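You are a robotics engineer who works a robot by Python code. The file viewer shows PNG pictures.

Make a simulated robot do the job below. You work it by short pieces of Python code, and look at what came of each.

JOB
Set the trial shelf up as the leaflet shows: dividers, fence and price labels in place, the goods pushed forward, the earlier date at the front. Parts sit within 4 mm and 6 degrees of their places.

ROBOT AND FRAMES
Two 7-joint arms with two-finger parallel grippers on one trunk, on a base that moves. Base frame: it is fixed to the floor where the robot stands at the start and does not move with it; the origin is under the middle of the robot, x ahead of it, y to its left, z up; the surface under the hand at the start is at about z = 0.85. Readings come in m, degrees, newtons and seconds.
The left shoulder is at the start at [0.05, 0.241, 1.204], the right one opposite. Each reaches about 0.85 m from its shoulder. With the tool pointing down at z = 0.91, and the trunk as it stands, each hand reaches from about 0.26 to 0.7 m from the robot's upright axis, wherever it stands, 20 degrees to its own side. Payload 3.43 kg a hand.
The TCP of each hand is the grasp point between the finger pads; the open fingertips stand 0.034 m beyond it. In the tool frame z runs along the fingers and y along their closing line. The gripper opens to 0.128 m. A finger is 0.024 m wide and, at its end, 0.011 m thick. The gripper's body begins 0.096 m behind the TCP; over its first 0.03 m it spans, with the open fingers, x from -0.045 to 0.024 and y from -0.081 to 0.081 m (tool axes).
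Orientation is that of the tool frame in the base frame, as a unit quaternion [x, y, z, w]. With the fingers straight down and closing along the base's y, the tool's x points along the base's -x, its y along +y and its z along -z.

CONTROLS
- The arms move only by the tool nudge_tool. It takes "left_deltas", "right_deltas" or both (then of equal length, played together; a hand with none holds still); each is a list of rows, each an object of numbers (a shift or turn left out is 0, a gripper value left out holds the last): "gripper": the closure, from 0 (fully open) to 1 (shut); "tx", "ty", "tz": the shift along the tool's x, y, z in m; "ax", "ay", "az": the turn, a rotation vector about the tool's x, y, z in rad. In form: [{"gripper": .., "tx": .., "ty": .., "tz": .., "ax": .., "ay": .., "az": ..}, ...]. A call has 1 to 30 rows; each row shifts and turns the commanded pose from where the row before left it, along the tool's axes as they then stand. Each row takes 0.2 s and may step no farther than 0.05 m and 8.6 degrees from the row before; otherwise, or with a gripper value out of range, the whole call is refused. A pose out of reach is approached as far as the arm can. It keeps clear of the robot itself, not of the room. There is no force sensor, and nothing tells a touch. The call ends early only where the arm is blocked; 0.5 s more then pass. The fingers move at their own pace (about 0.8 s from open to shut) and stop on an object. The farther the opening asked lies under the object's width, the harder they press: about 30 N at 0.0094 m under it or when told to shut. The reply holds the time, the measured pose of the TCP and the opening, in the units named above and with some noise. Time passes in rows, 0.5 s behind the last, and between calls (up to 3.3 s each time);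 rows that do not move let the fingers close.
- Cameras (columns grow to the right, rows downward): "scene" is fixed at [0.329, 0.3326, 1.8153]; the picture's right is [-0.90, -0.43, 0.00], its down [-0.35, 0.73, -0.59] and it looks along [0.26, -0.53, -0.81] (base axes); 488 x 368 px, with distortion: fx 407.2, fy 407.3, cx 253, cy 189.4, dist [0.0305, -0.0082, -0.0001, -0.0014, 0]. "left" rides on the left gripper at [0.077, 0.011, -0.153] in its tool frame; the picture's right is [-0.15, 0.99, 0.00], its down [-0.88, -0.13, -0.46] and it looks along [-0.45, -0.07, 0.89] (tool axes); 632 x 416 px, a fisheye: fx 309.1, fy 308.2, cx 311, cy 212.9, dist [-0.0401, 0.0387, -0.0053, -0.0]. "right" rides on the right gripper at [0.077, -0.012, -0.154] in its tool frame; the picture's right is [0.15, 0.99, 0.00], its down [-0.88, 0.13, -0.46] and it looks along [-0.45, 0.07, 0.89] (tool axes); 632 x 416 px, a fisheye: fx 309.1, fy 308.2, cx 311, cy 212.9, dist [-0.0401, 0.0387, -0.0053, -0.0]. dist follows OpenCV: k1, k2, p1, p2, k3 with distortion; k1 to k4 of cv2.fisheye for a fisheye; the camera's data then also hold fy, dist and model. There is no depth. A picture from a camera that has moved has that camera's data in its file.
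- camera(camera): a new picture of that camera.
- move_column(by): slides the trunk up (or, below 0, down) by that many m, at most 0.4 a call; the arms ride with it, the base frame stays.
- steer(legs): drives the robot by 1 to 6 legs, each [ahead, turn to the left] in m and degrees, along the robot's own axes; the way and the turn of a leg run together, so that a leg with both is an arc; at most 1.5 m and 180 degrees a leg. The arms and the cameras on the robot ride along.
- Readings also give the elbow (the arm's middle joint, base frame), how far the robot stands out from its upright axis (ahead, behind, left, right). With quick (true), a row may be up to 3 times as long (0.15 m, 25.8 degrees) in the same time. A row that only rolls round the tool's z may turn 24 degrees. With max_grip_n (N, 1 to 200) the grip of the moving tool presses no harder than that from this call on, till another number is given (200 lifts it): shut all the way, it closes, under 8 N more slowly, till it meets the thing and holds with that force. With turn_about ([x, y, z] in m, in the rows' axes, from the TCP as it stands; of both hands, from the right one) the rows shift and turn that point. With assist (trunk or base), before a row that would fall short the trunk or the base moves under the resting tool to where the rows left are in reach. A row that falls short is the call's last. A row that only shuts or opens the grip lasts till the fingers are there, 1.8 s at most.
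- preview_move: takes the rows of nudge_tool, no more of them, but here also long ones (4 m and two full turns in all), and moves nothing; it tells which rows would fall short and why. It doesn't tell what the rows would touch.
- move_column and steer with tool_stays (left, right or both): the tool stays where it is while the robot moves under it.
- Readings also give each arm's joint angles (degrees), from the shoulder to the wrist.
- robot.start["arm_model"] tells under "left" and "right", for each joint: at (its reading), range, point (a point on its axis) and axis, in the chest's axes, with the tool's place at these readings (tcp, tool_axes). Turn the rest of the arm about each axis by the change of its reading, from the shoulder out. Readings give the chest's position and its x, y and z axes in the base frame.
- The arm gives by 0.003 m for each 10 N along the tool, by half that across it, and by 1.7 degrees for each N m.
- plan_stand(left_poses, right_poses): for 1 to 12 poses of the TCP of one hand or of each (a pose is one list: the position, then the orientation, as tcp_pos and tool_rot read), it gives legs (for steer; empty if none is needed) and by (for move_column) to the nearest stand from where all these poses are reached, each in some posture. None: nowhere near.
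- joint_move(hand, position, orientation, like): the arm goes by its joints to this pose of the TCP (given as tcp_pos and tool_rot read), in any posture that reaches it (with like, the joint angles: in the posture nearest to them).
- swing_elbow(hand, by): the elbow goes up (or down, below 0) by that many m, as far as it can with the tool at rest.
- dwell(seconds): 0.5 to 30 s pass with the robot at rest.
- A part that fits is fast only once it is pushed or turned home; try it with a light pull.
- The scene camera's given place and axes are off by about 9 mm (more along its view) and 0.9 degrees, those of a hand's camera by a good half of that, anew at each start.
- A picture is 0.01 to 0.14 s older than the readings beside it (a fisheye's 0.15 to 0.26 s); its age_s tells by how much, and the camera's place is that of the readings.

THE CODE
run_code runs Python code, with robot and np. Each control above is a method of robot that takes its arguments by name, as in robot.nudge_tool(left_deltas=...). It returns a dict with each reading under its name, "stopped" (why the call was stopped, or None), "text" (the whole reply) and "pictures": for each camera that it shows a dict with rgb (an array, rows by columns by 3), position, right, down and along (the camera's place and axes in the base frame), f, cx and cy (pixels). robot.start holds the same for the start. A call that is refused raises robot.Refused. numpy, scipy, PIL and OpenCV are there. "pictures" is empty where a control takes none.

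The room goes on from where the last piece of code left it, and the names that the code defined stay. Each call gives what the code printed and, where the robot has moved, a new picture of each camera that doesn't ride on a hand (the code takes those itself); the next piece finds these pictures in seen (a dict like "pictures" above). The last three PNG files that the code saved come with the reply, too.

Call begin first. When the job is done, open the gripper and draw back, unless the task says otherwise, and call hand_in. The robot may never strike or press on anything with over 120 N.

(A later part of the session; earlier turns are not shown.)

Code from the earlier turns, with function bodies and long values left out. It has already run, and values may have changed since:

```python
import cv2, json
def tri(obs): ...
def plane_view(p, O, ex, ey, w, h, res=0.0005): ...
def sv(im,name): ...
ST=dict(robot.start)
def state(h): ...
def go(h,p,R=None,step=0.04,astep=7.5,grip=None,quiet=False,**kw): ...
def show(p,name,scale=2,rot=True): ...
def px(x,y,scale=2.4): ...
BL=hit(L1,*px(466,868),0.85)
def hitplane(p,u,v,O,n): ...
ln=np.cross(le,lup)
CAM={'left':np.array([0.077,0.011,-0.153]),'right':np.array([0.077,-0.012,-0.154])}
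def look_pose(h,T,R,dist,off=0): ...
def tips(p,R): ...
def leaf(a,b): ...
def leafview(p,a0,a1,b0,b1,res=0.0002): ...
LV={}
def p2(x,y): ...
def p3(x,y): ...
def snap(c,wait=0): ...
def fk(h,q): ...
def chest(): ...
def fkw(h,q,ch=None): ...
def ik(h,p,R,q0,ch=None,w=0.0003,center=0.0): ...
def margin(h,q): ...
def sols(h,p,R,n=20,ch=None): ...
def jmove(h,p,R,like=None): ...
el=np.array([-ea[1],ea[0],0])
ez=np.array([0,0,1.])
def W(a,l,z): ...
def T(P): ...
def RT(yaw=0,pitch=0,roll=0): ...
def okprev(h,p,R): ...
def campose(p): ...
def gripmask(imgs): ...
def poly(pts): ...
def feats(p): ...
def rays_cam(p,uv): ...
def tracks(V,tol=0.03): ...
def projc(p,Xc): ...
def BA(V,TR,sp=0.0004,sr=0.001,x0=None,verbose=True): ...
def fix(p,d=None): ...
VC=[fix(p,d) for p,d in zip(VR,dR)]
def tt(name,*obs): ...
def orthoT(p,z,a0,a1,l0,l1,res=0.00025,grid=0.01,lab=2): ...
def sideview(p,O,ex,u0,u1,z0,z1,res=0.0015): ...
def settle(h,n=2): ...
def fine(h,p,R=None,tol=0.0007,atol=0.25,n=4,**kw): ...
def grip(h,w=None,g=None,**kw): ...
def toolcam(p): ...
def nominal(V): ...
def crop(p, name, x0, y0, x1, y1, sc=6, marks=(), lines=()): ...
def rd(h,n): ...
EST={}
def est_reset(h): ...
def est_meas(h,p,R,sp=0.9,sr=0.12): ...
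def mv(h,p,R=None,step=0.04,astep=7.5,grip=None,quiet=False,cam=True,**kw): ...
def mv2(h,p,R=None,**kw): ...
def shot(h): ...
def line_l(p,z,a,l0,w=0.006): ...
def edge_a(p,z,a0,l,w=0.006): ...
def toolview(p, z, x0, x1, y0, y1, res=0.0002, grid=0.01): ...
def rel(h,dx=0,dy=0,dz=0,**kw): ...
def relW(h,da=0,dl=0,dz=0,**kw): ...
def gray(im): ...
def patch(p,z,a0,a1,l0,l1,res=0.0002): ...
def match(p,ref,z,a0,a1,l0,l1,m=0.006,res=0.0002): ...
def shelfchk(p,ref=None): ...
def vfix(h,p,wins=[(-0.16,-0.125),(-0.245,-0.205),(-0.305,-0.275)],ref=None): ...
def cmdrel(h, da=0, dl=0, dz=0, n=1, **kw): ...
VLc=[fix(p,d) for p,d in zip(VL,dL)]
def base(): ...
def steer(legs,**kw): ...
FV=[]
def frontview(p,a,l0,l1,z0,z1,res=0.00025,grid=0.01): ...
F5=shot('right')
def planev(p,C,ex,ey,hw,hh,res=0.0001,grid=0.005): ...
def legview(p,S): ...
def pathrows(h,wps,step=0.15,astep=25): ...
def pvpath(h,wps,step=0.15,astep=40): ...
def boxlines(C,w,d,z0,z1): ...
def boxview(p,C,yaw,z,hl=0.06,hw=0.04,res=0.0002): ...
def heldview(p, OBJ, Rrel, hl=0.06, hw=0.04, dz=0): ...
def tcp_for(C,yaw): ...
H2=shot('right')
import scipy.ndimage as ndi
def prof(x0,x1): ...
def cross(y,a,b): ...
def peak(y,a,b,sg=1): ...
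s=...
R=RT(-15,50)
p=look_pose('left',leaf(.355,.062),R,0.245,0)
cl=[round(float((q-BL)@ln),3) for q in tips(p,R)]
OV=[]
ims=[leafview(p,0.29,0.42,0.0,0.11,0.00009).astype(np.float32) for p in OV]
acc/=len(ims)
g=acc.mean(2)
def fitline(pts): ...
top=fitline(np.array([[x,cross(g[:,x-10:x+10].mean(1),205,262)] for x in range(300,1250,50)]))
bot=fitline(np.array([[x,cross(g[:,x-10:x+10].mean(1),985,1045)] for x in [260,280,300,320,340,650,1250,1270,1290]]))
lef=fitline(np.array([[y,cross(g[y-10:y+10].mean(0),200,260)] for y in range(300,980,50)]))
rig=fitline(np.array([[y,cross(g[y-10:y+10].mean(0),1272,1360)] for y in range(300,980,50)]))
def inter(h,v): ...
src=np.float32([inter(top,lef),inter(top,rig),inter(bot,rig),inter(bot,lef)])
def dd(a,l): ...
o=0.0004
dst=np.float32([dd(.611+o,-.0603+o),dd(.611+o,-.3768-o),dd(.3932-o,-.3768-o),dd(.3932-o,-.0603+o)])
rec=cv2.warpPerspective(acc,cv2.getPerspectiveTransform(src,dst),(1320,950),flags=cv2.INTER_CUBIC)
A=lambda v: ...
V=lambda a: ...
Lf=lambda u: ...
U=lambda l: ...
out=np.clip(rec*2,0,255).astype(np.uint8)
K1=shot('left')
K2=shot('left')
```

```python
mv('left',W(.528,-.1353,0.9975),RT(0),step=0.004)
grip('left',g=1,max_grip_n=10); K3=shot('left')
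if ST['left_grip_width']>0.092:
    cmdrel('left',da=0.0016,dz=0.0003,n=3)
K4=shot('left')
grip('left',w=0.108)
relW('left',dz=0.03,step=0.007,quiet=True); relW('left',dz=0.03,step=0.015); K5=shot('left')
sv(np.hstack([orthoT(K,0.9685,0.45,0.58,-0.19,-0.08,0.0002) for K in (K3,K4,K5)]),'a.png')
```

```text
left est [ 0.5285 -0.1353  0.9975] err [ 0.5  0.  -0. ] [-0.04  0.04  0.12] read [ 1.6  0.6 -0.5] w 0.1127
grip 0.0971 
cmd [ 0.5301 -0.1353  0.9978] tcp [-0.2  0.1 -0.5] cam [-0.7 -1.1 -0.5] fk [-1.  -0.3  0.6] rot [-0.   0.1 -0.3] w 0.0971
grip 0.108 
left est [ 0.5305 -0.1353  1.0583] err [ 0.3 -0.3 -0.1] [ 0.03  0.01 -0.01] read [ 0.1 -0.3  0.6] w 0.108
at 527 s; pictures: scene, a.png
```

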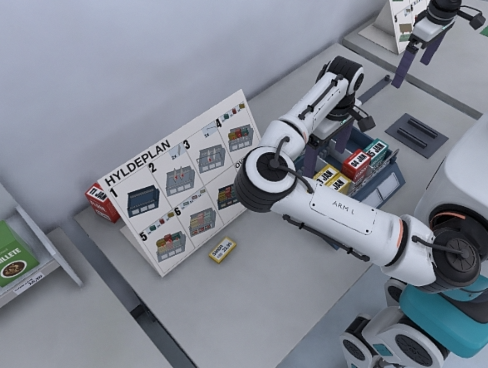

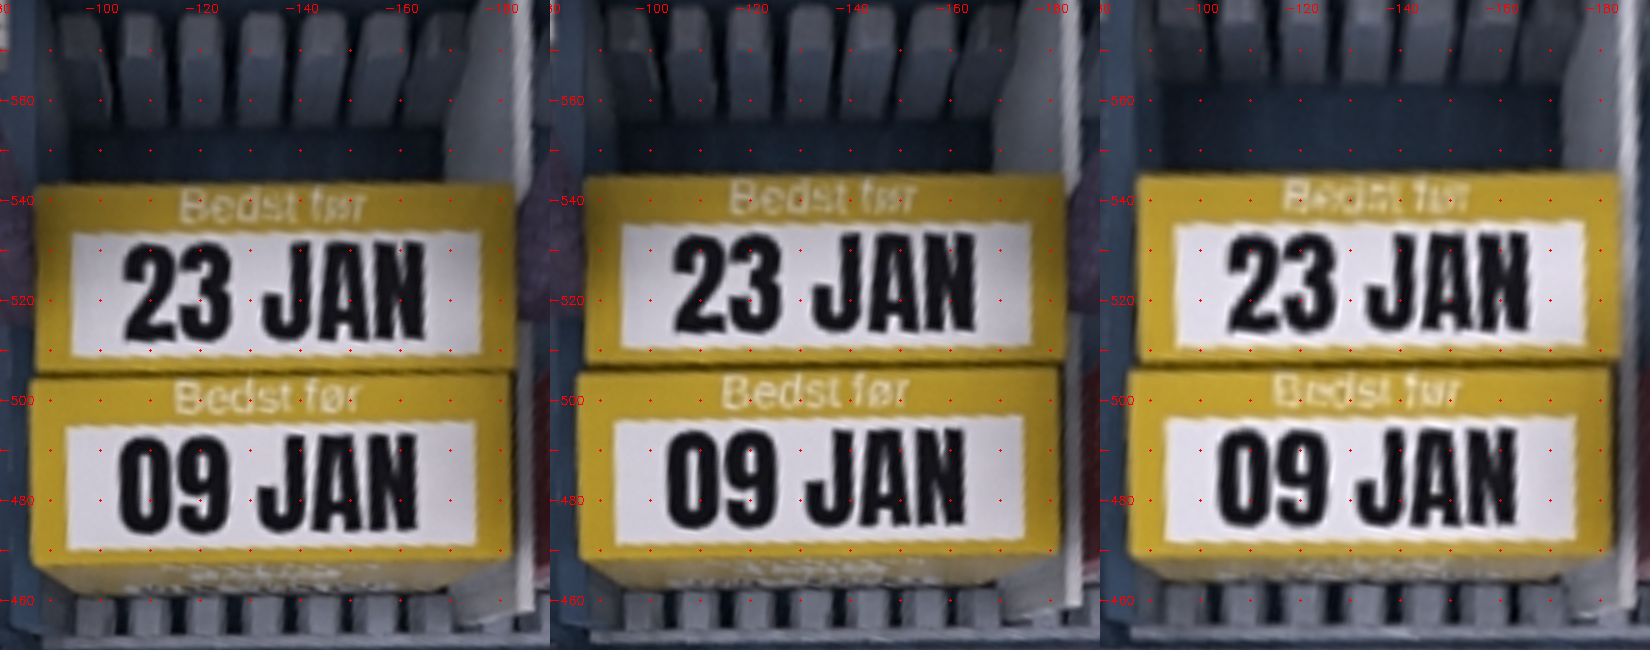

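```python
mv('left',W(.5,0.15,1.1),RT(0,5),quiet=True)
sv(np.hstack([orthoT(p,0.9228,0.64,0.73,-0.29,-0.17,0.0003) for p in (VC[13],VC[4],H2,F5)]),'a.png')
for s_ in (1,-1):
    pvpath('right',[(W(.62,-.4,1.08),RT(s_*45)),(W(.687,-.232,1.05),RT(s_*88)),(W(.687,-.232,.934),RT(s_*88)),(W(.687,-.232,1.09),RT(s_*88)),(W(.65,-.4,1.09),RT(0)),(W(.55,-.309,1.09),RT(-s_*90)),(W(.55,-.309,.984),RT(-s_*90))])
```

```text
[2, 4, 5, 7, 10, 13, 14] every row is in reach
[2, 4, 5, 7, 10, 13, 14] every row is in reach
at 530 s; pictures: scene, a.png
```

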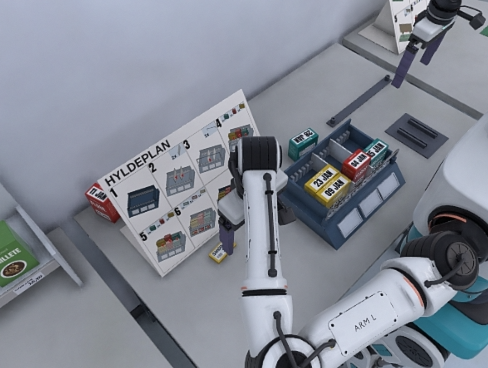

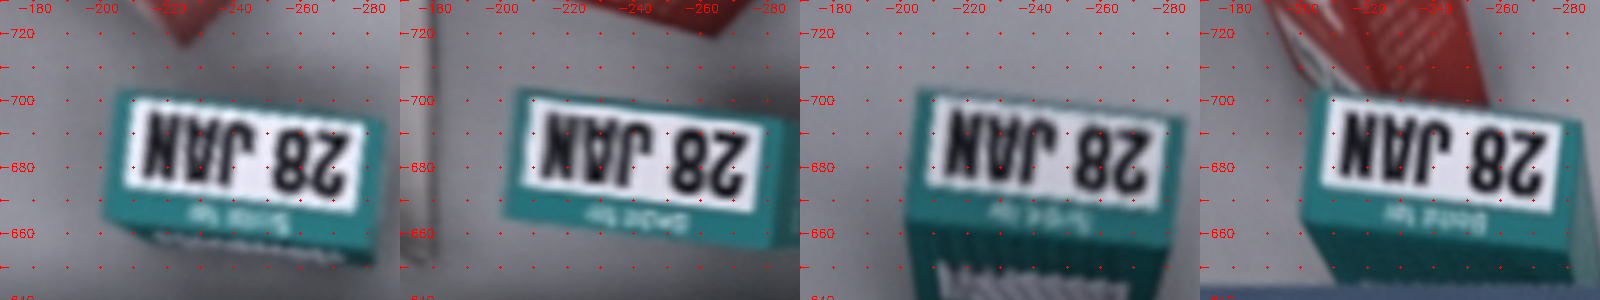

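```python
grip('right',w=0.06)
mv('right',W(.64,-.35,1.09),RT(50),quiet=True)
mv2('right',W(.6795,-.2435,1.05),RT(83.8),step=0.03)
mv2('right',W(.6795,-.2435,0.966),RT(83.8),step=0.015); K2=shot('right'); print(ST['right_joint angles'])
sv(toolview(K2,0.966-0.9225,-0.07,0.07,-0.04,0.04),'a.png')
```

```text
grip 0.0601 
right est [ 0.6799 -0.2435  1.0501] err [0.4 0.  0.1] [0.   0.04 0.14] read [ 1.3  1.2 -0.7] w 0.0601
right est [ 0.68   -0.2436  0.9666] err [ 0.5 -0.1  0.6] [-0.26 -0.08 -0.08] read [1.2 1.3 1.2] w 0.0601
[90.5, 9.6, -91.1, 67.9, 90.3, -89.4, -24.4]
at 541 s; pictures: scene, a.png
```

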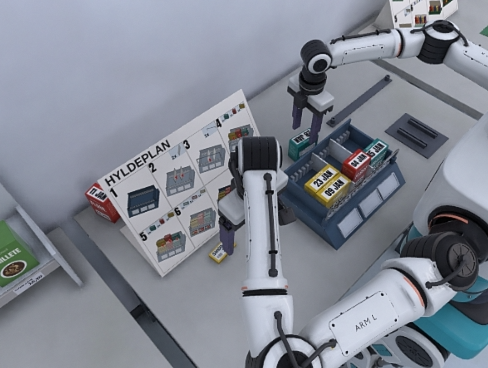

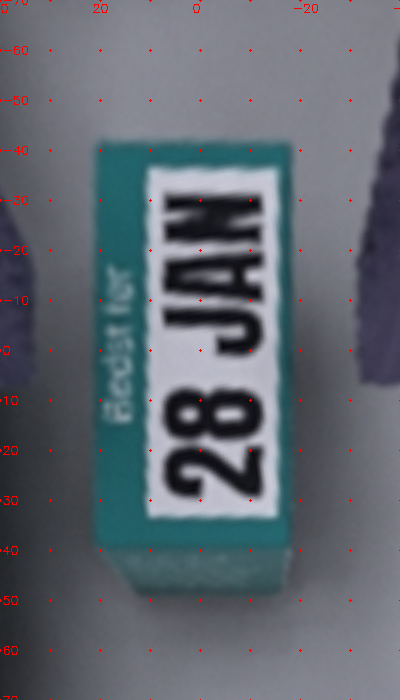

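```python
rel('right',dx=-0.0012,dy=0.0014,quiet=True)
p=EST['right'][0].copy(); p[2]=0.9345; mv('right',p,RT(83.8),step=0.012)
grip('right',g=1,max_grip_n=15); K3=shot('right')
relW('right',dz=0.02,step=0.007,quiet=True); relW('right',dz=0.14,step=0.025,quiet=True)
mv('right',W(.65,-.38,1.095),RT(0),step=0.025,astep=6,quiet=True)
mv('right',W(.6,-.36,1.095),RT(-90),step=0.025,astep=6,quiet=True)
mv2('right',W(.548,-.3087,1.095),RT(-90),step=0.025,astep=6)
mv2('right',W(.548,-.3087,1.06),RT(-90),step=0.01); K6=shot('right'); print(ST['right_joint angles'])
sv(np.hstack([toolview(K,0.012,-0.07,0.07,-0.04,0.04) for K in (K3,K6)]),'a.png'); 
sv(np.vstack([orthoT(K6,0.962,0.45,0.61,-0.36,-0.17,0.0002),orthoT(K6,0.932,0.58,0.62,-0.36,-0.17,0.0002)]),'b.png')
```

```text
right est [ 0.6787 -0.2417  0.9346] err [-0.   0.5  0.1] [ 0.02  0.   -0.07] read [-0.2  2.1 -0.1] w 0.0601
grip 0.04 
right est [ 0.5476 -0.3084  1.0949] err [-0.4  0.3 -0.1] [ 0.04 -0.   -0.  ] read [-0.8  1.5 -1.3] w 0.04
right est [ 0.5482 -0.3085  1.0601] err [0.2 0.2 0.1] [ 0.02 -0.02 -0.01] read [ 0.4  0.8 -0.2] w 0.04
[109.3, 30.4, -95.5, 107.6, 107.2, -89.1, 167.2]
at 562 s; pictures: scene, a.png, b.png
```

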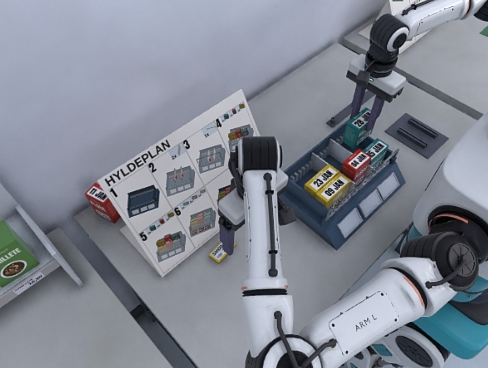

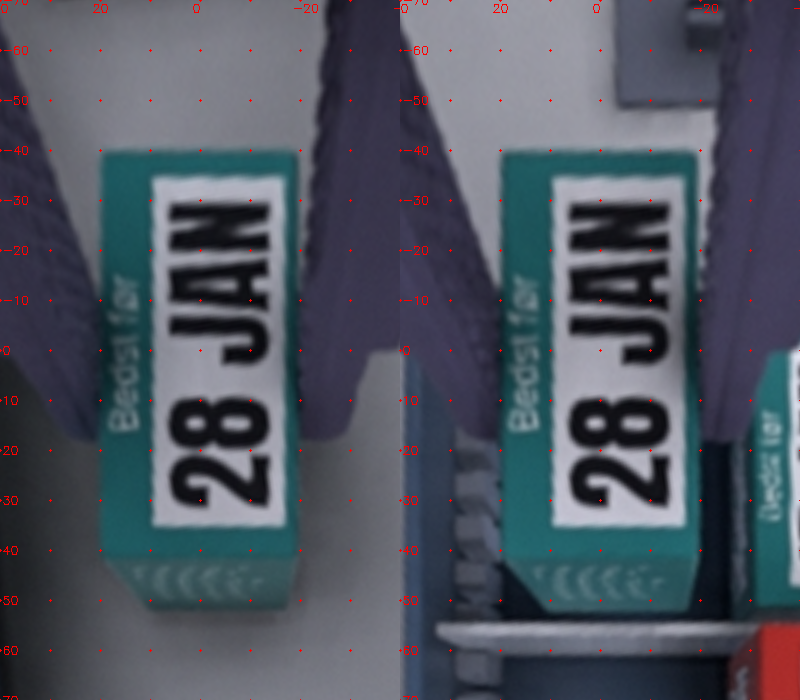

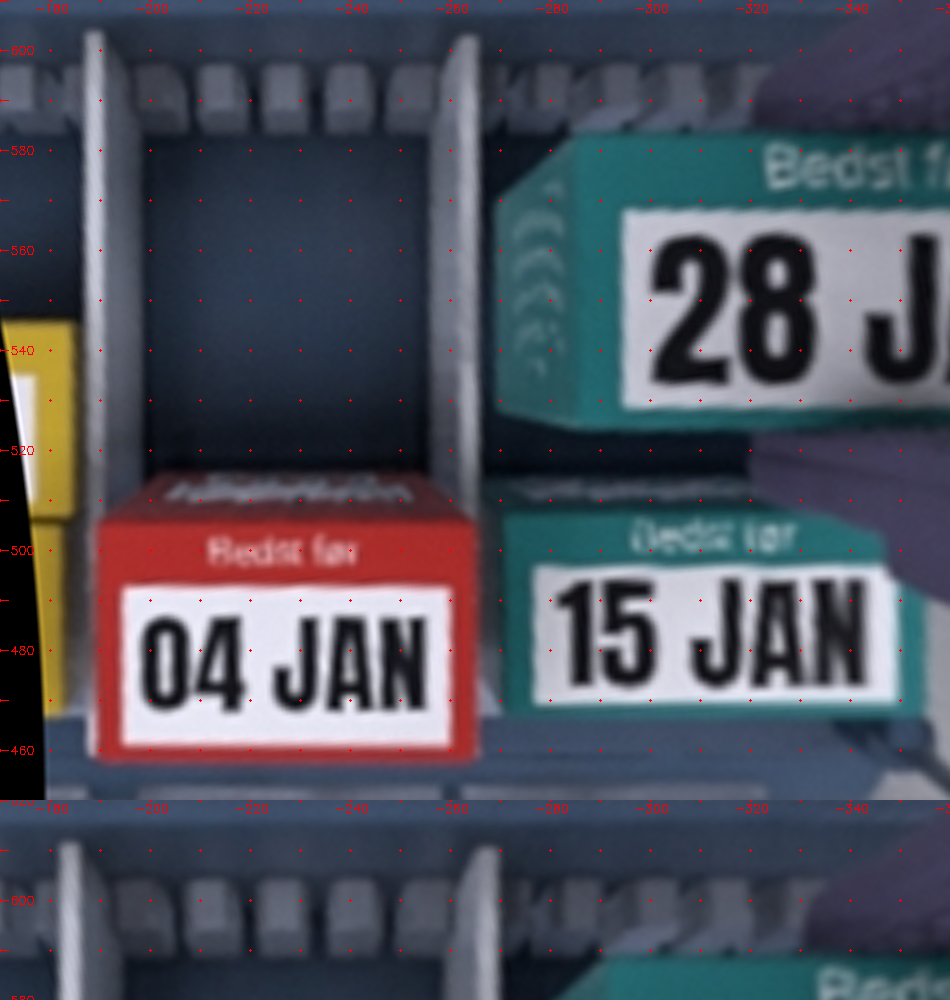

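```python
mv('right',W(.5475,-.3095,1.035),RT(-90),step=0.006)
mv('right',W(.5475,-.3095,0.989),RT(-90),step=0.008)
cmdrel('right',dz=-0.004,n=2); cmdrel('right',dz=-0.0015,n=2)
grip('right',w=0.045)
relW('right',dz=0.035,step=0.007,quiet=True); relW('right',dz=0.05,step=0.02,quiet=True)
grip('right',w=0.032)
mv2('right',W(.586,-.3087,1.06),RT(0)); K9=shot('right'); print(ST['right_joint angles'])
sv(orthoT(K9,0.9725,0.45,0.62,-0.37,-0.17,0.0002),'a.png')
```

```text
right est [ 0.5475 -0.31    1.0352] err [-0.  -0.5  0.2] [ 0.04  0.01 -0.02] read [-0.3 -1.7  0.8] w 0.04
right est [ 0.5471 -0.3096  0.9888] err [-0.4 -0.1 -0.2] [-0.07  0.24 -0.02] read [-0.2 -0.3 -1. ] w 0.04
cmd [ 0.5471 -0.3096  0.9848] tcp [-0.8 -1.2 -0.3] cam [-0.1 -1.1  1.4] fk [-0.5  1.5  0. ] rot [-0.1  0.  -0.1] w 0.04
cmd [ 0.5471 -0.3096  0.9833] tcp [-0.9 -1.4  1. ] cam [-0.6 -0.4  1.2] fk [-0.4  0.7  1.1] rot [ 0.1 -0.1 -0.1] w 0.04
grip 0.0445 
grip 0.0317 
right est [ 0.5853 -0.3084  1.0596] err [-0.7  0.3 -0.4] [-0.09 -0.15  0.01] read [-1.1  0.6 -0.7] w 0.0317
[102.9, 28.5, -89.7, 99.6, 101.9, -94.4, 72.5]
at 580 s; pictures: scene, a.png
```

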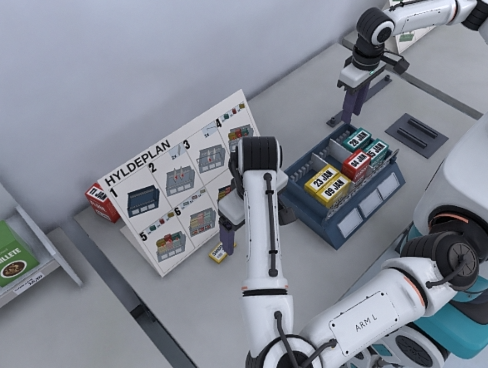

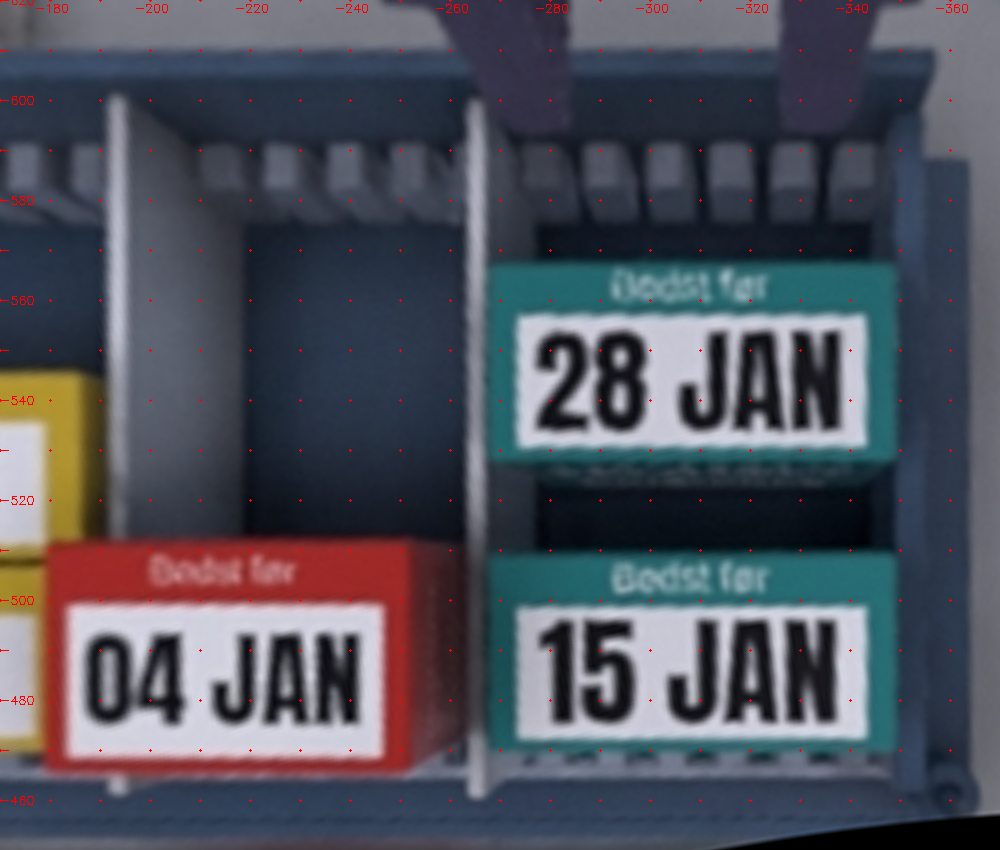

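```python
mv('right',W(.586,-.3087,1.01),RT(0),step=0.012)
mv('right',W(.586,-.3087,0.972),RT(0),step=0.007)
cmdrel('right',da=-0.011,n=8); K10=shot('right')
cmdrel('right',da=0.002,n=1); cmdrel('right',dz=-0.019,n=4)
cmdrel('right',da=-0.0105,n=7); K11=shot('right')
sv(np.hstack([orthoT(K,0.9725,0.45,0.62,-0.365,-0.255,0.0002) for K in (K10,K11)]),'a.png')
```

```text
right est [ 0.5865 -0.3093  1.0106] err [ 0.5 -0.6  0.6] [-0.15 -0.16  0.03] read [ 1.4 -1.   1.8] w 0.0317
right est [ 0.5863 -0.3088  0.9721] err [ 0.3 -0.1  0.1] [ 0.13 -0.05  0.04] read [ 0.3 -0.4  0.6] w 0.0317
cmd [ 0.5753 -0.3088  0.9721] tcp [ 0.2 -1.1  0.6] cam [-0.8 -0.3  0. ] fk [-1.5 -0.3  0.3] rot [ 0.1  0.  -0. ] w 0.0317
cmd [ 0.5773 -0.3088  0.9721] tcp [ 0.2 -0.5  0.4] cam [-1.  -2.1  0.8] fk [-1.5 -1.2  0.5] rot [ 0.1  0.  -0. ] w 0.0317
cmd [ 0.5773 -0.3088  0.9531] tcp [-0.2  0.7 -0.3] cam [-0.4 -0.5  1.4] fk [-2.  -0.1  0.1] rot [ 0.1  0.  -0. ] w 0.0317
cmd [ 0.5668 -0.3088  0.9531] tcp [-0.1  1.1 -0.4] cam [-2.   2.2 -0.6] fk [-1.9  1.5 -0.5] rot [ 0.2  0.1 -0. ] w 0.0317
at 593 s; pictures: scene, a.png
```

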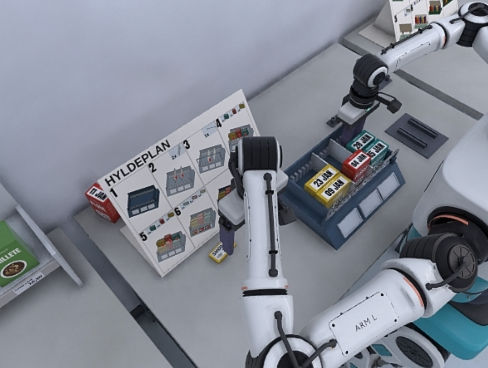

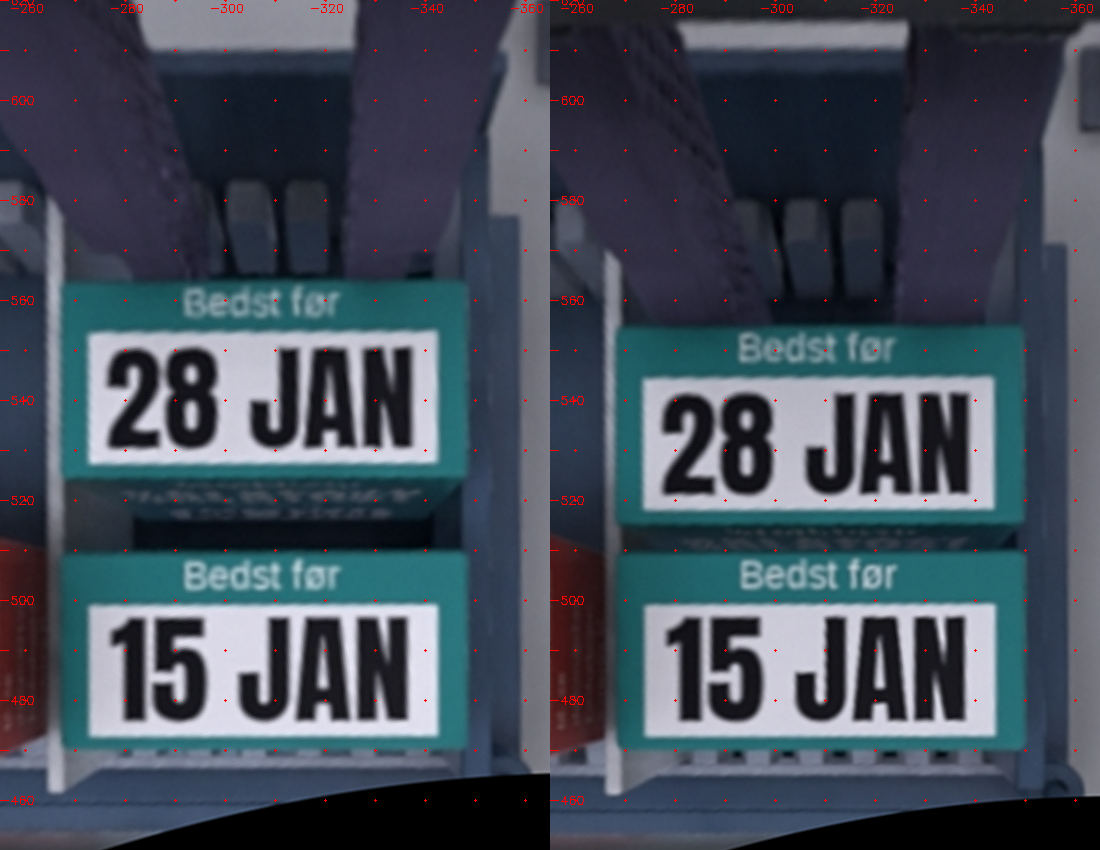

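```python
cmdrel('right',da=-0.0045,n=4); K12=shot('right')
cmdrel('right',da=0.008,n=3)
relW('right',dz=0.06,step=0.012,quiet=True); relW('right',dz=0.07,step=0.03,quiet=True)
grip('right',g=0); K13=shot('right')
sv(np.hstack([orthoT(K,0.9725,0.45,0.62,-0.365,-0.255,0.0002) for K in (K12,K13)]),'a.png')
```

```text
cmd [ 0.5623 -0.3088  0.9531] tcp [ 0.6 -0.   0.2] cam [-0.6 -0.7  0.7] fk [-1.4 -0.4  0.1] rot [ 0.1  0.  -0. ] w 0.0317
cmd [ 0.5703 -0.3088  0.9531] tcp [ 1.1  0.6 -0.6] cam [-1.3  0.1 -0.2] fk [-2.2  0.7  0.1] rot [ 0.1  0.  -0. ] w 0.0317
grip 0.128
at 601 s; pictures: scene, a.png
```

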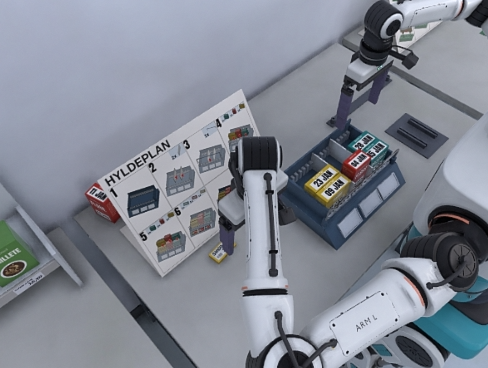

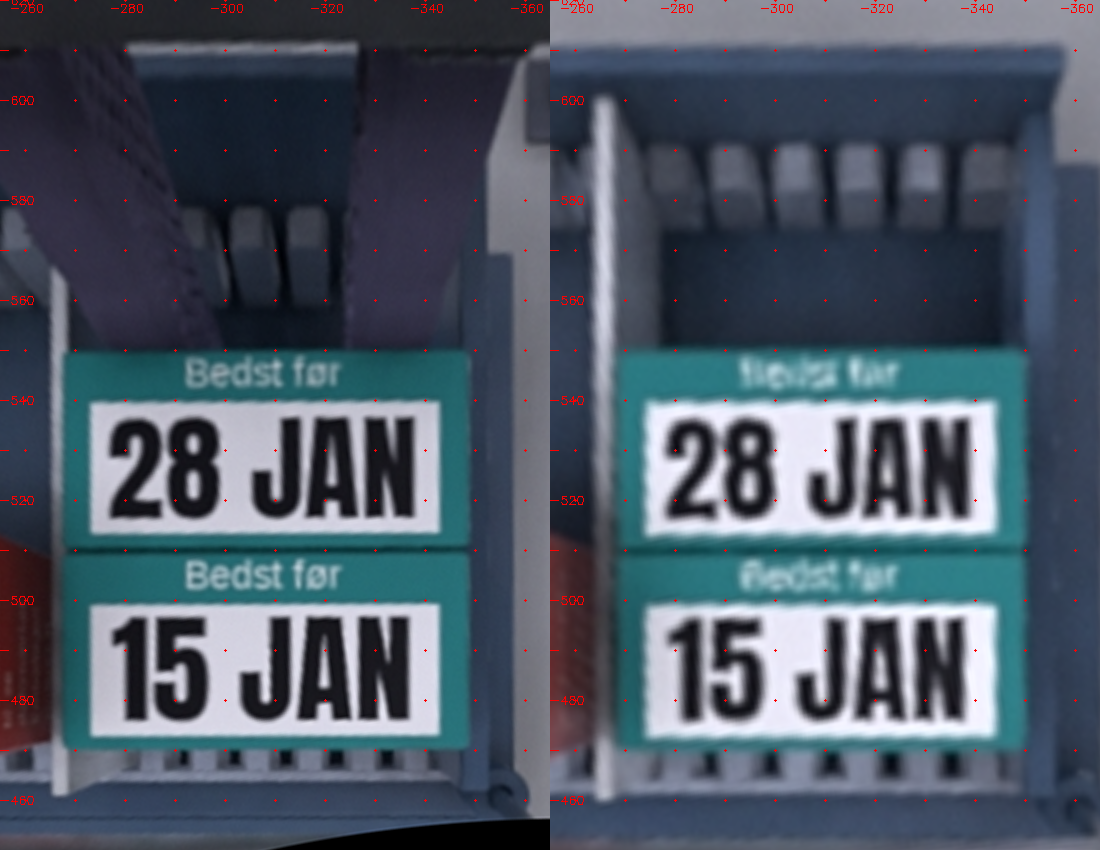

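```python
BV=[]
for a,l,z,yw,pt in [(0.78,-0.27,1.1,70,35),(0.85,-0.22,1.06,62,45),(0.85,-0.24,1.2,62,40),(0.80,-0.22,0.98,70,55)]:
    if okprev('right',W(a,l,z),RT(yw,pt)):
        mv2('right',W(a,l,z),RT(yw,pt),step=0.03); BV.append(shot('right')); print(ST['right_joint angles'])
show(BV[0],'a.png',2.4); show(BV[1],'b.png',2.4); show(BV[-1],'c.png',2.4)
```

```text
right est [ 0.7799 -0.2696  1.1004] err [-0.1  0.4  0.4] [-0.17 -0.06 -0.02] read [-0.4  1.1  0.1] w 0.128
[91.1, 22.7, -73.1, 61.0, 100.2, -75.6, -31.7]
right est [ 0.8493 -0.2193  1.0603] err [-0.7  0.7  0.3] [-0.08  0.12 -0.06] read [-0.5  2.   0.6] w 0.128
[85.7, 11.8, -71.7, 43.6, 98.9, -60.9, -35.7]
right est [ 0.8491 -0.2404  1.1997] err [-0.9 -0.4 -0.3] [ 0.2  -0.01  0.09] read [-2.1 -0.6 -0.8] w 0.128
[105.7, -3.6, -72.1, 7.7, 105.5, -80.5, -47.4]
right est [ 0.8007 -0.2195  0.9797] err [ 0.7  0.5 -0.3] [ 0.08  0.12 -0.  ] read [ 1.5  1.9 -0.1] w 0.128
[70.3, 22.4, -69.0, 60.1, 106.1, -49.6, -49.0]
at 616 s; pictures: scene, a.png, b.png, c.png
```

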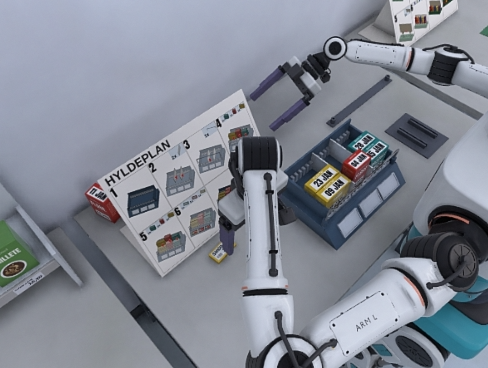

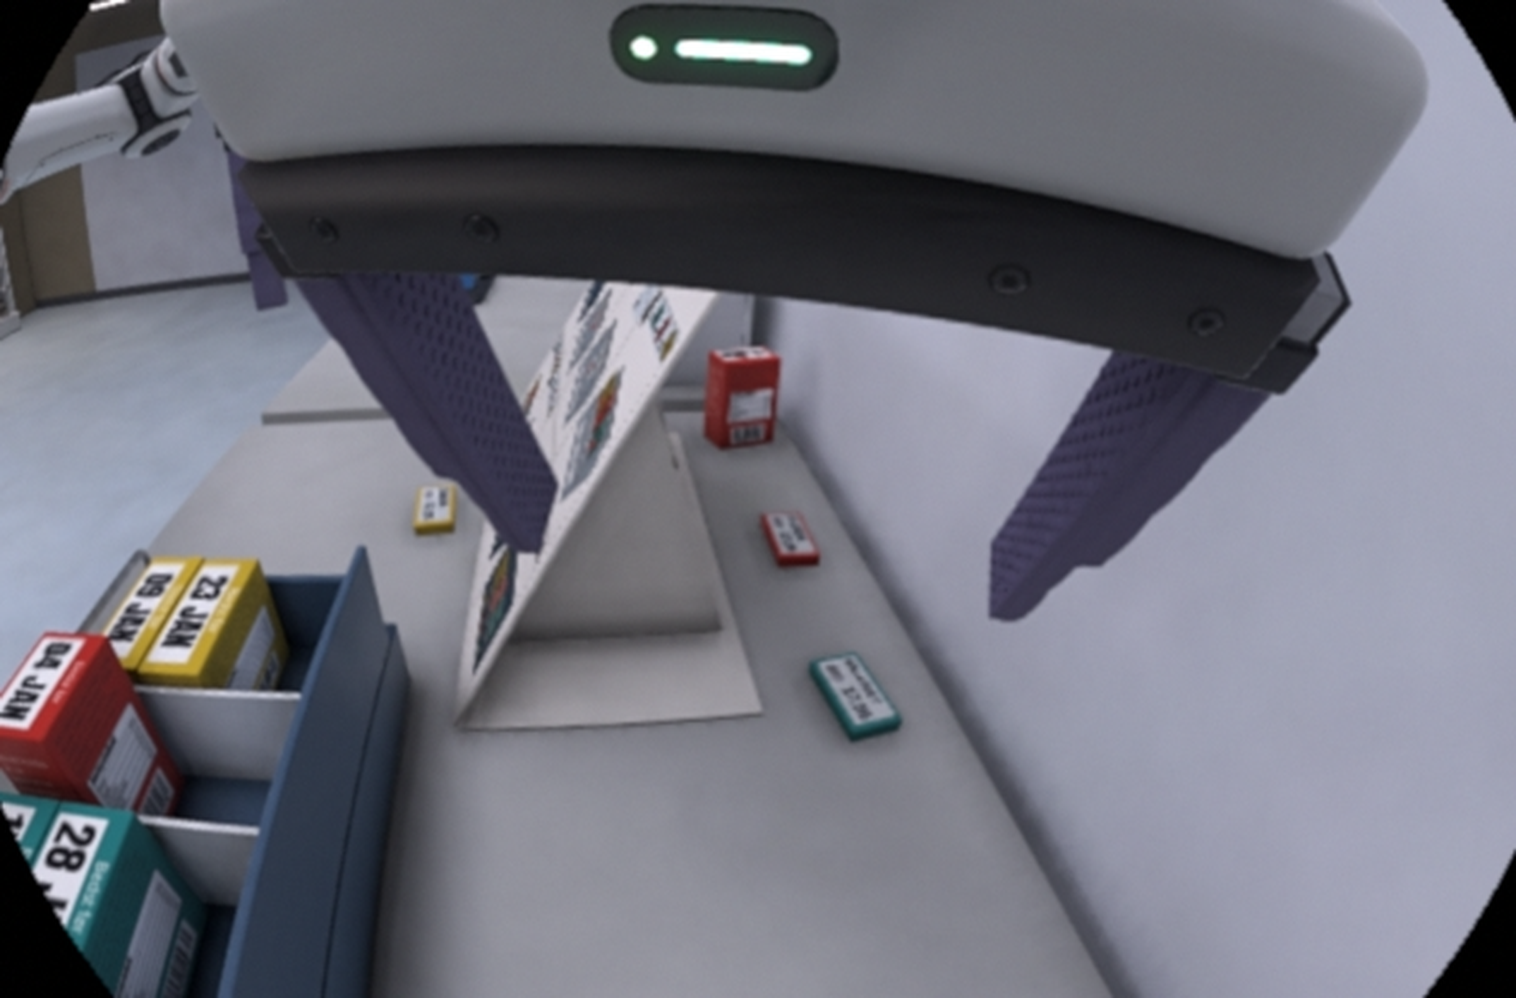

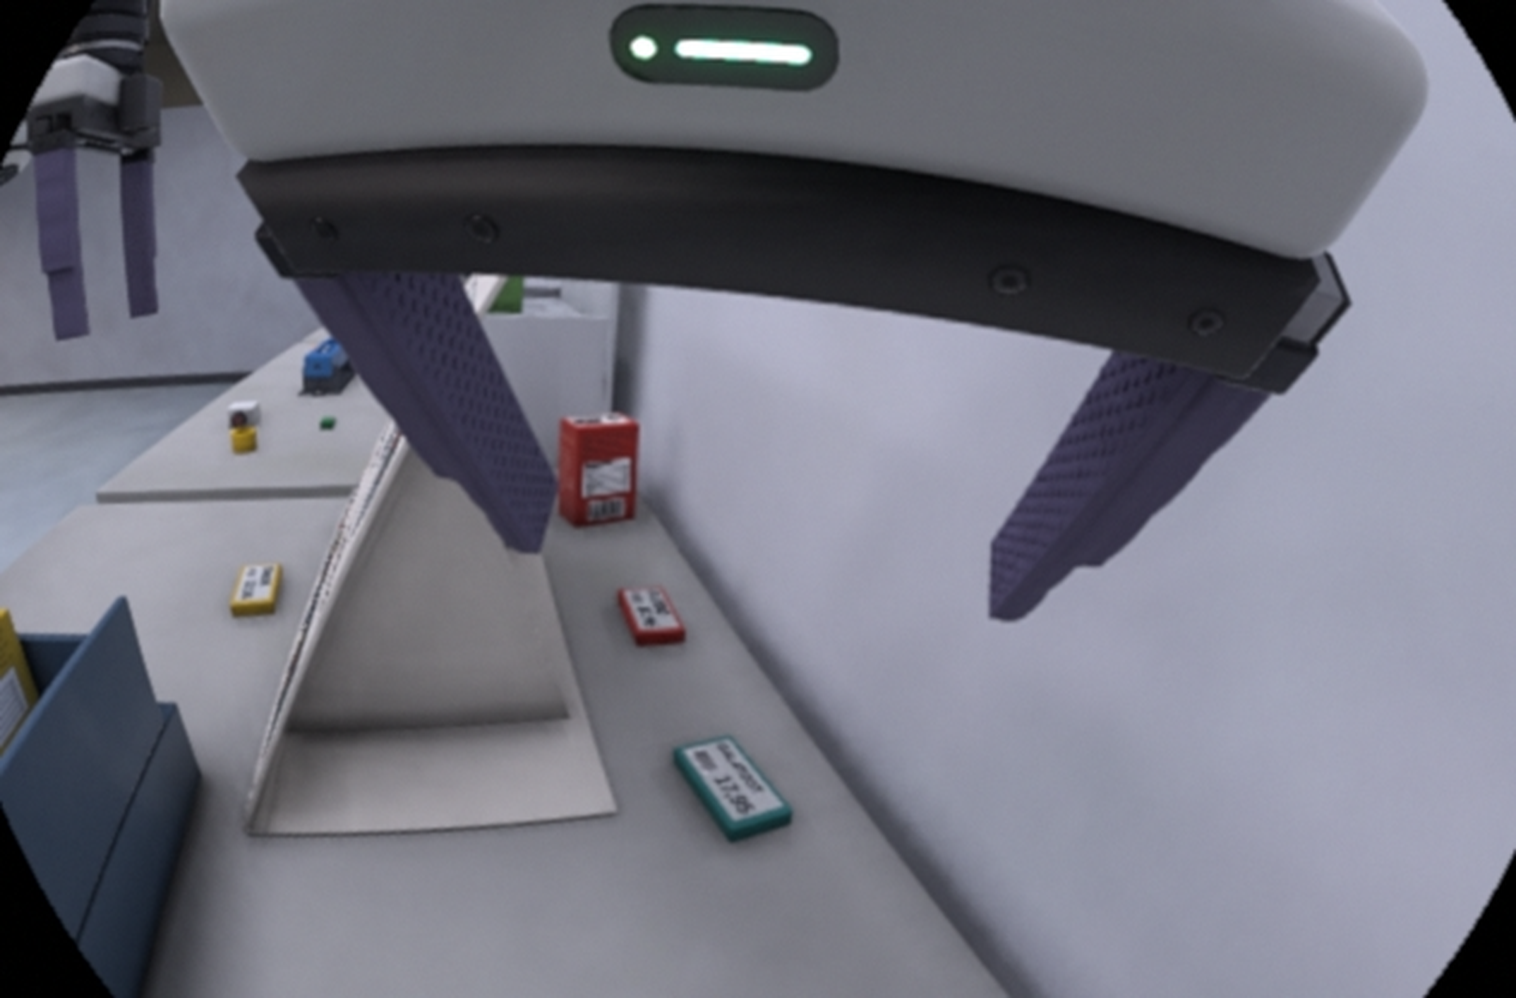

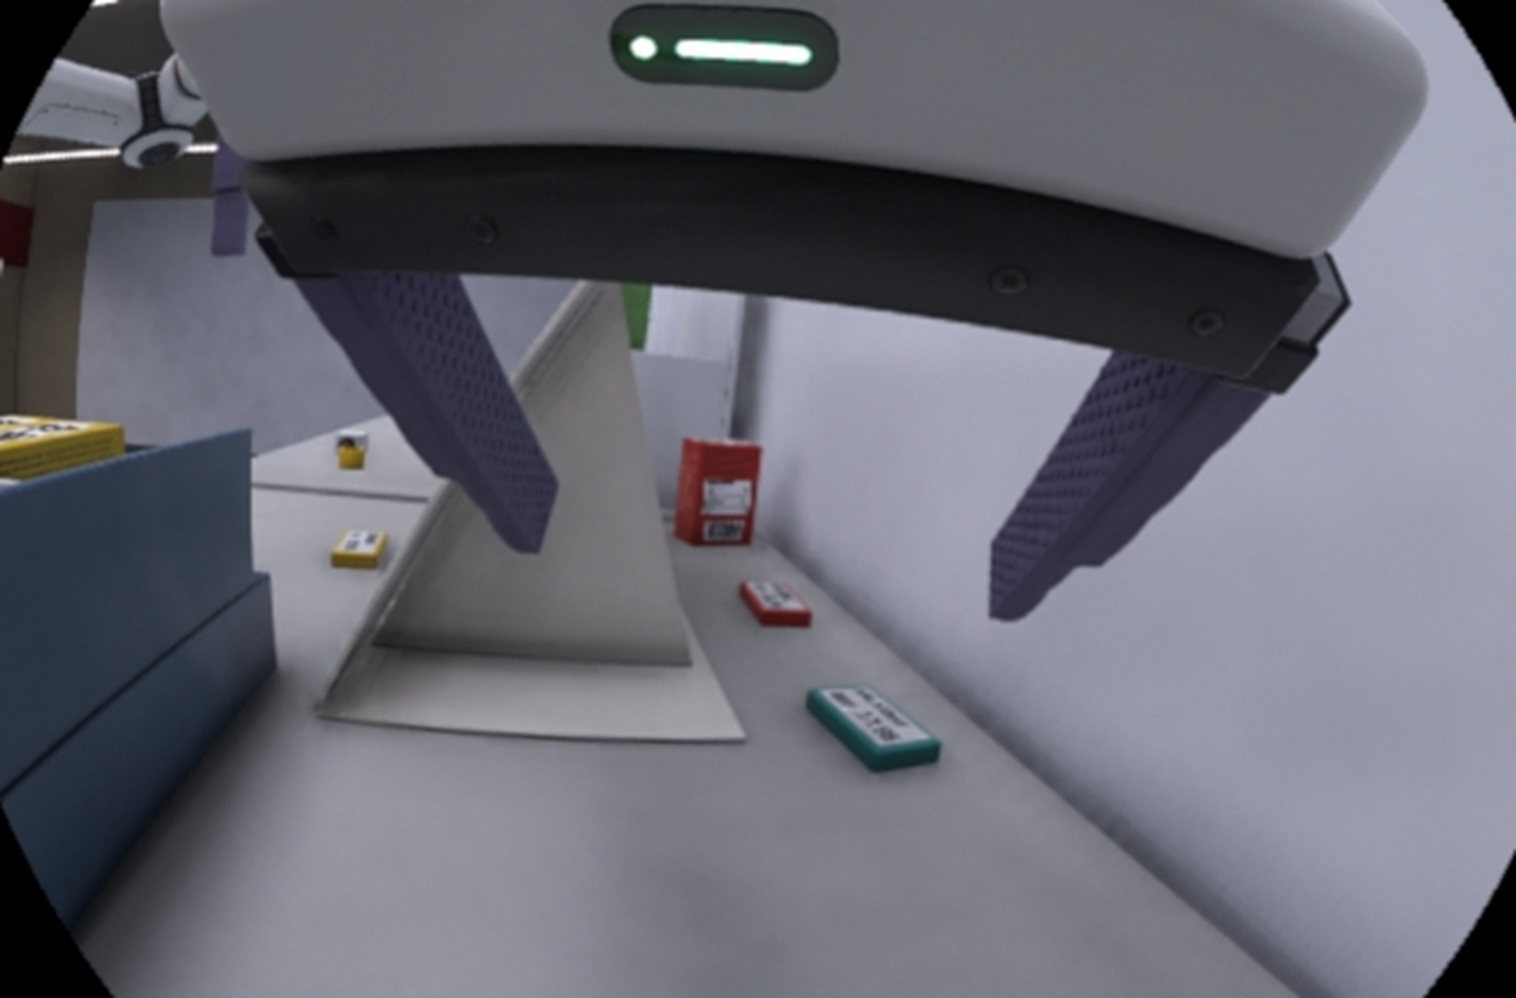

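```python
b0,b1,b2,b3=BV
mv('right',W(0.7,-0.35,1.1),RT(45,25),quiet=True)
tt('leaf TR',(FV[0],95,116),(fix(LV['lo2']),977,327)) 
print(T(tri([(FV[0],*px(95,116)),(s,*p3(724,267))])[0]))
tt('leaf TL',(VLc[1],0,412),(H2,78,80),(VC[0],78,65))
tt('leaf TR2',(VLc[2],130,141),(FV[0],95,116))
tt('plate RR',(b0,761,713),(b1,617,812),(b3,745,740))
tt('rib foot',(b0,720,628),(b1,568,716),(b3,692,664))
tt('red17 top a',(b0,723,362),(b1,582,427),(b3,700,444))
tt('red17 top b',(b0,781,356),(b1,639,421),(b3,762,446))
tt('red17 top c',(b0,709,351),(b1,560,418),(b3,684,438))
tt('red17 bot a',(b0,721,448),(b1,578,526),(b3,692,545))
tt('red17 bot b',(b0,774,443),(b1,636,518),(b3,751,544))
tt('nb panel top rear',(b1,615,317),(b3,733,361))
tt('nb panel top',(b1,497,313),(b3,645,351))
sv(np.hstack([orthoT(p,0.862,0.84,0.98,-0.17,0.13,0.0004) for p in (b0,b2)]),'a.png')
sv(np.hstack([orthoT(p,0.95,0.82,0.98,0.2,0.38,0.0004) for p in (b0,b2,s)]),'b.png')
show(b2,'c.png',2.4)
def hp(im): g=gray(im); return ndi.gaussian_filter(g,2)-ndi.gaussian_filter(g,14)
for a in np.arange(0.95,1.06,0.01):
    P=[hp(plane_view(p,W(a,0.05,1.02),-el,-ez,0.17,0.12,0.001))[15:-15,15:-15] for p in (b0,b1,b3)]
    print(round(a,3),[round(np.corrcoef(P[i].ravel(),P[j].ravel())[0,1],2) for i,j in[(0,1),(0,2),(1,2)]])
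```

```text
leaf TR [ 0.7954 -0.1054  1.1091] res [3.8 6.5]
Traceback (most recent call last):
  File "code87", line 5, in <module>
    print(T(tri([(FV[0],*px(95,116)),(s,*p3(724,267))])[0]))
            ~~~^^^^^^^^^^^^^^^^^^^^^^^^^^^^^^^^^^^^^^^^
  File "code2", line 34, in tri
    d=ray(p,u,v);M=np.eye(3)-np.outer(d,d);A+=M;b+=M@p['position']
  File "code2", line 6, in ray
    K=np.array([[p['f'],0,p['cx']],[0,p['fy'],p['cy']],[0,0,1.]])
                 ~^^^^^
IndexError: invalid index to scalar variable.
at 618 s; pictures: scene
```

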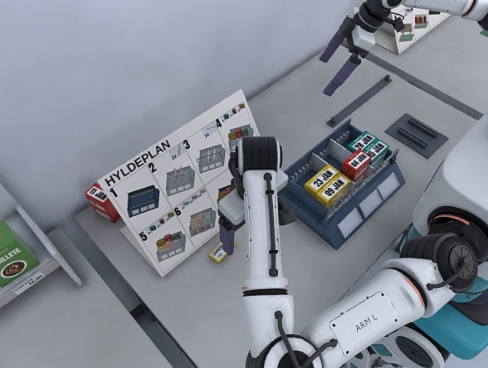

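```python
SC=snap('scene')
tt('leaf TL',(VLc[1],0,412),(H2,78,80),(VC[0],78,65))
tt('leaf TR2',(VLc[2],130,141),(FV[0],95,116))
tt('plate RR',(b0,761,713),(b1,617,812),(b3,745,740))
tt('rib foot',(b0,720,628),(b1,568,716),(b3,692,664))
tt('red17 top a',(b0,723,362),(b1,582,427),(b3,700,444))
tt('red17 top b',(b0,781,356),(b1,639,421),(b3,762,446))
tt('red17 top c',(b0,709,351),(b1,560,418),(b3,684,438))
tt('red17 bot a',(b0,721,448),(b1,578,526),(b3,692,545))
tt('red17 bot b',(b0,774,443),(b1,636,518),(b3,751,544))
tt('nb panel top rear',(b1,615,317),(b3,733,361))
sv(np.hstack([orthoT(p,0.862,0.84,0.98,-0.17,0.13,0.0004) for p in (b0,b2)]),'a.png')
sv(np.hstack([orthoT(p,0.95,0.82,0.98,0.2,0.38,0.0004) for p in (b0,b2,SC)]),'b.png')
show(b2,'c.png',2.4)
def hp(im): g=gray(im); return ndi.gaussian_filter(g,2)-ndi.gaussian_filter(g,14)
for a in np.arange(0.95,1.06,0.01):
    P=[hp(plane_view(p,W(a,0.05,1.02),-el,-ez,0.17,0.12,0.001))[15:-15,15:-15] for p in (b0,b1,b3)]
    print(round(a,3),[round(np.corrcoef(P[i].ravel(),P[j].ravel())[0,1],2) for i,j in[(0,1),(0,2),(1,2)]])
```

```text
leaf TL [0.7971 0.3145 1.1129] res [6.3 1.2 1.9]
leaf TR2 [ 0.7957 -0.104   1.1159] res [0.5 0.5]
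plate RR [ 0.8381 -0.1047  0.8526] res [0.4 0.6 0.1]
rib foot [ 0.8275 -0.0205  0.8546] res [0.5 0.2 0.6]
red17 top a [0.8802 0.2925 0.9453] res [0.9 1.6 0.6]
red17 top b [0.9412 0.3018 0.9489] res [0.3 0.5 0.2]
red17 top c [0.8666 0.318  0.948 ] res [0.3 0.6 0.3]
red17 bot a [0.8809 0.2841 0.8499] res [0.2 0.3 0.3]
red17 bot b [0.9393 0.287  0.8542] res [0.4 0.5 0.4]
nb panel top rear [0.9424 0.4768 1.0314] res [0.5 0.5]
0.95 [np.float64(0.86), np.float64(-0.01), np.float64(-0.01)]
0.96 [np.float64(0.47), np.float64(-0.12), np.float64(-0.31)]
0.97 [np.float64(-0.13), np.float64(-0.14), np.float64(-0.31)]
0.98 [np.float64(-0.19), np.float64(-0.13), np.float64(-0.26)]
0.99 [np.float64(-0.12), np.float64(-0.09), np.float64(-0.23)]
1.0 [np.float64(-0.15), np.float64(-0.13), np.float64(-0.23)]
1.01 [np.float64(-0.2), np.float64(-0.18), np.float64(-0.18)]
1.02 [np.float64(-0.14), np.float64(-0.19), np.float64(-0.11)]
1.03 [np.float64(-0.05), np.float64(-0.18), np.float64(-0.09)]
1.04 [np.float64(-0.06), np.float64(-0.17), np.float64(-0.02)]
1.05 [np.float64(0.07), np.float64(-0.17), np.float64(-0.04)]
1.06 [np.float64(0.16), np.float64(-0.19), np.float64(-0.07)]
at 618 s; pictures: a.png, b.png, c.png
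```

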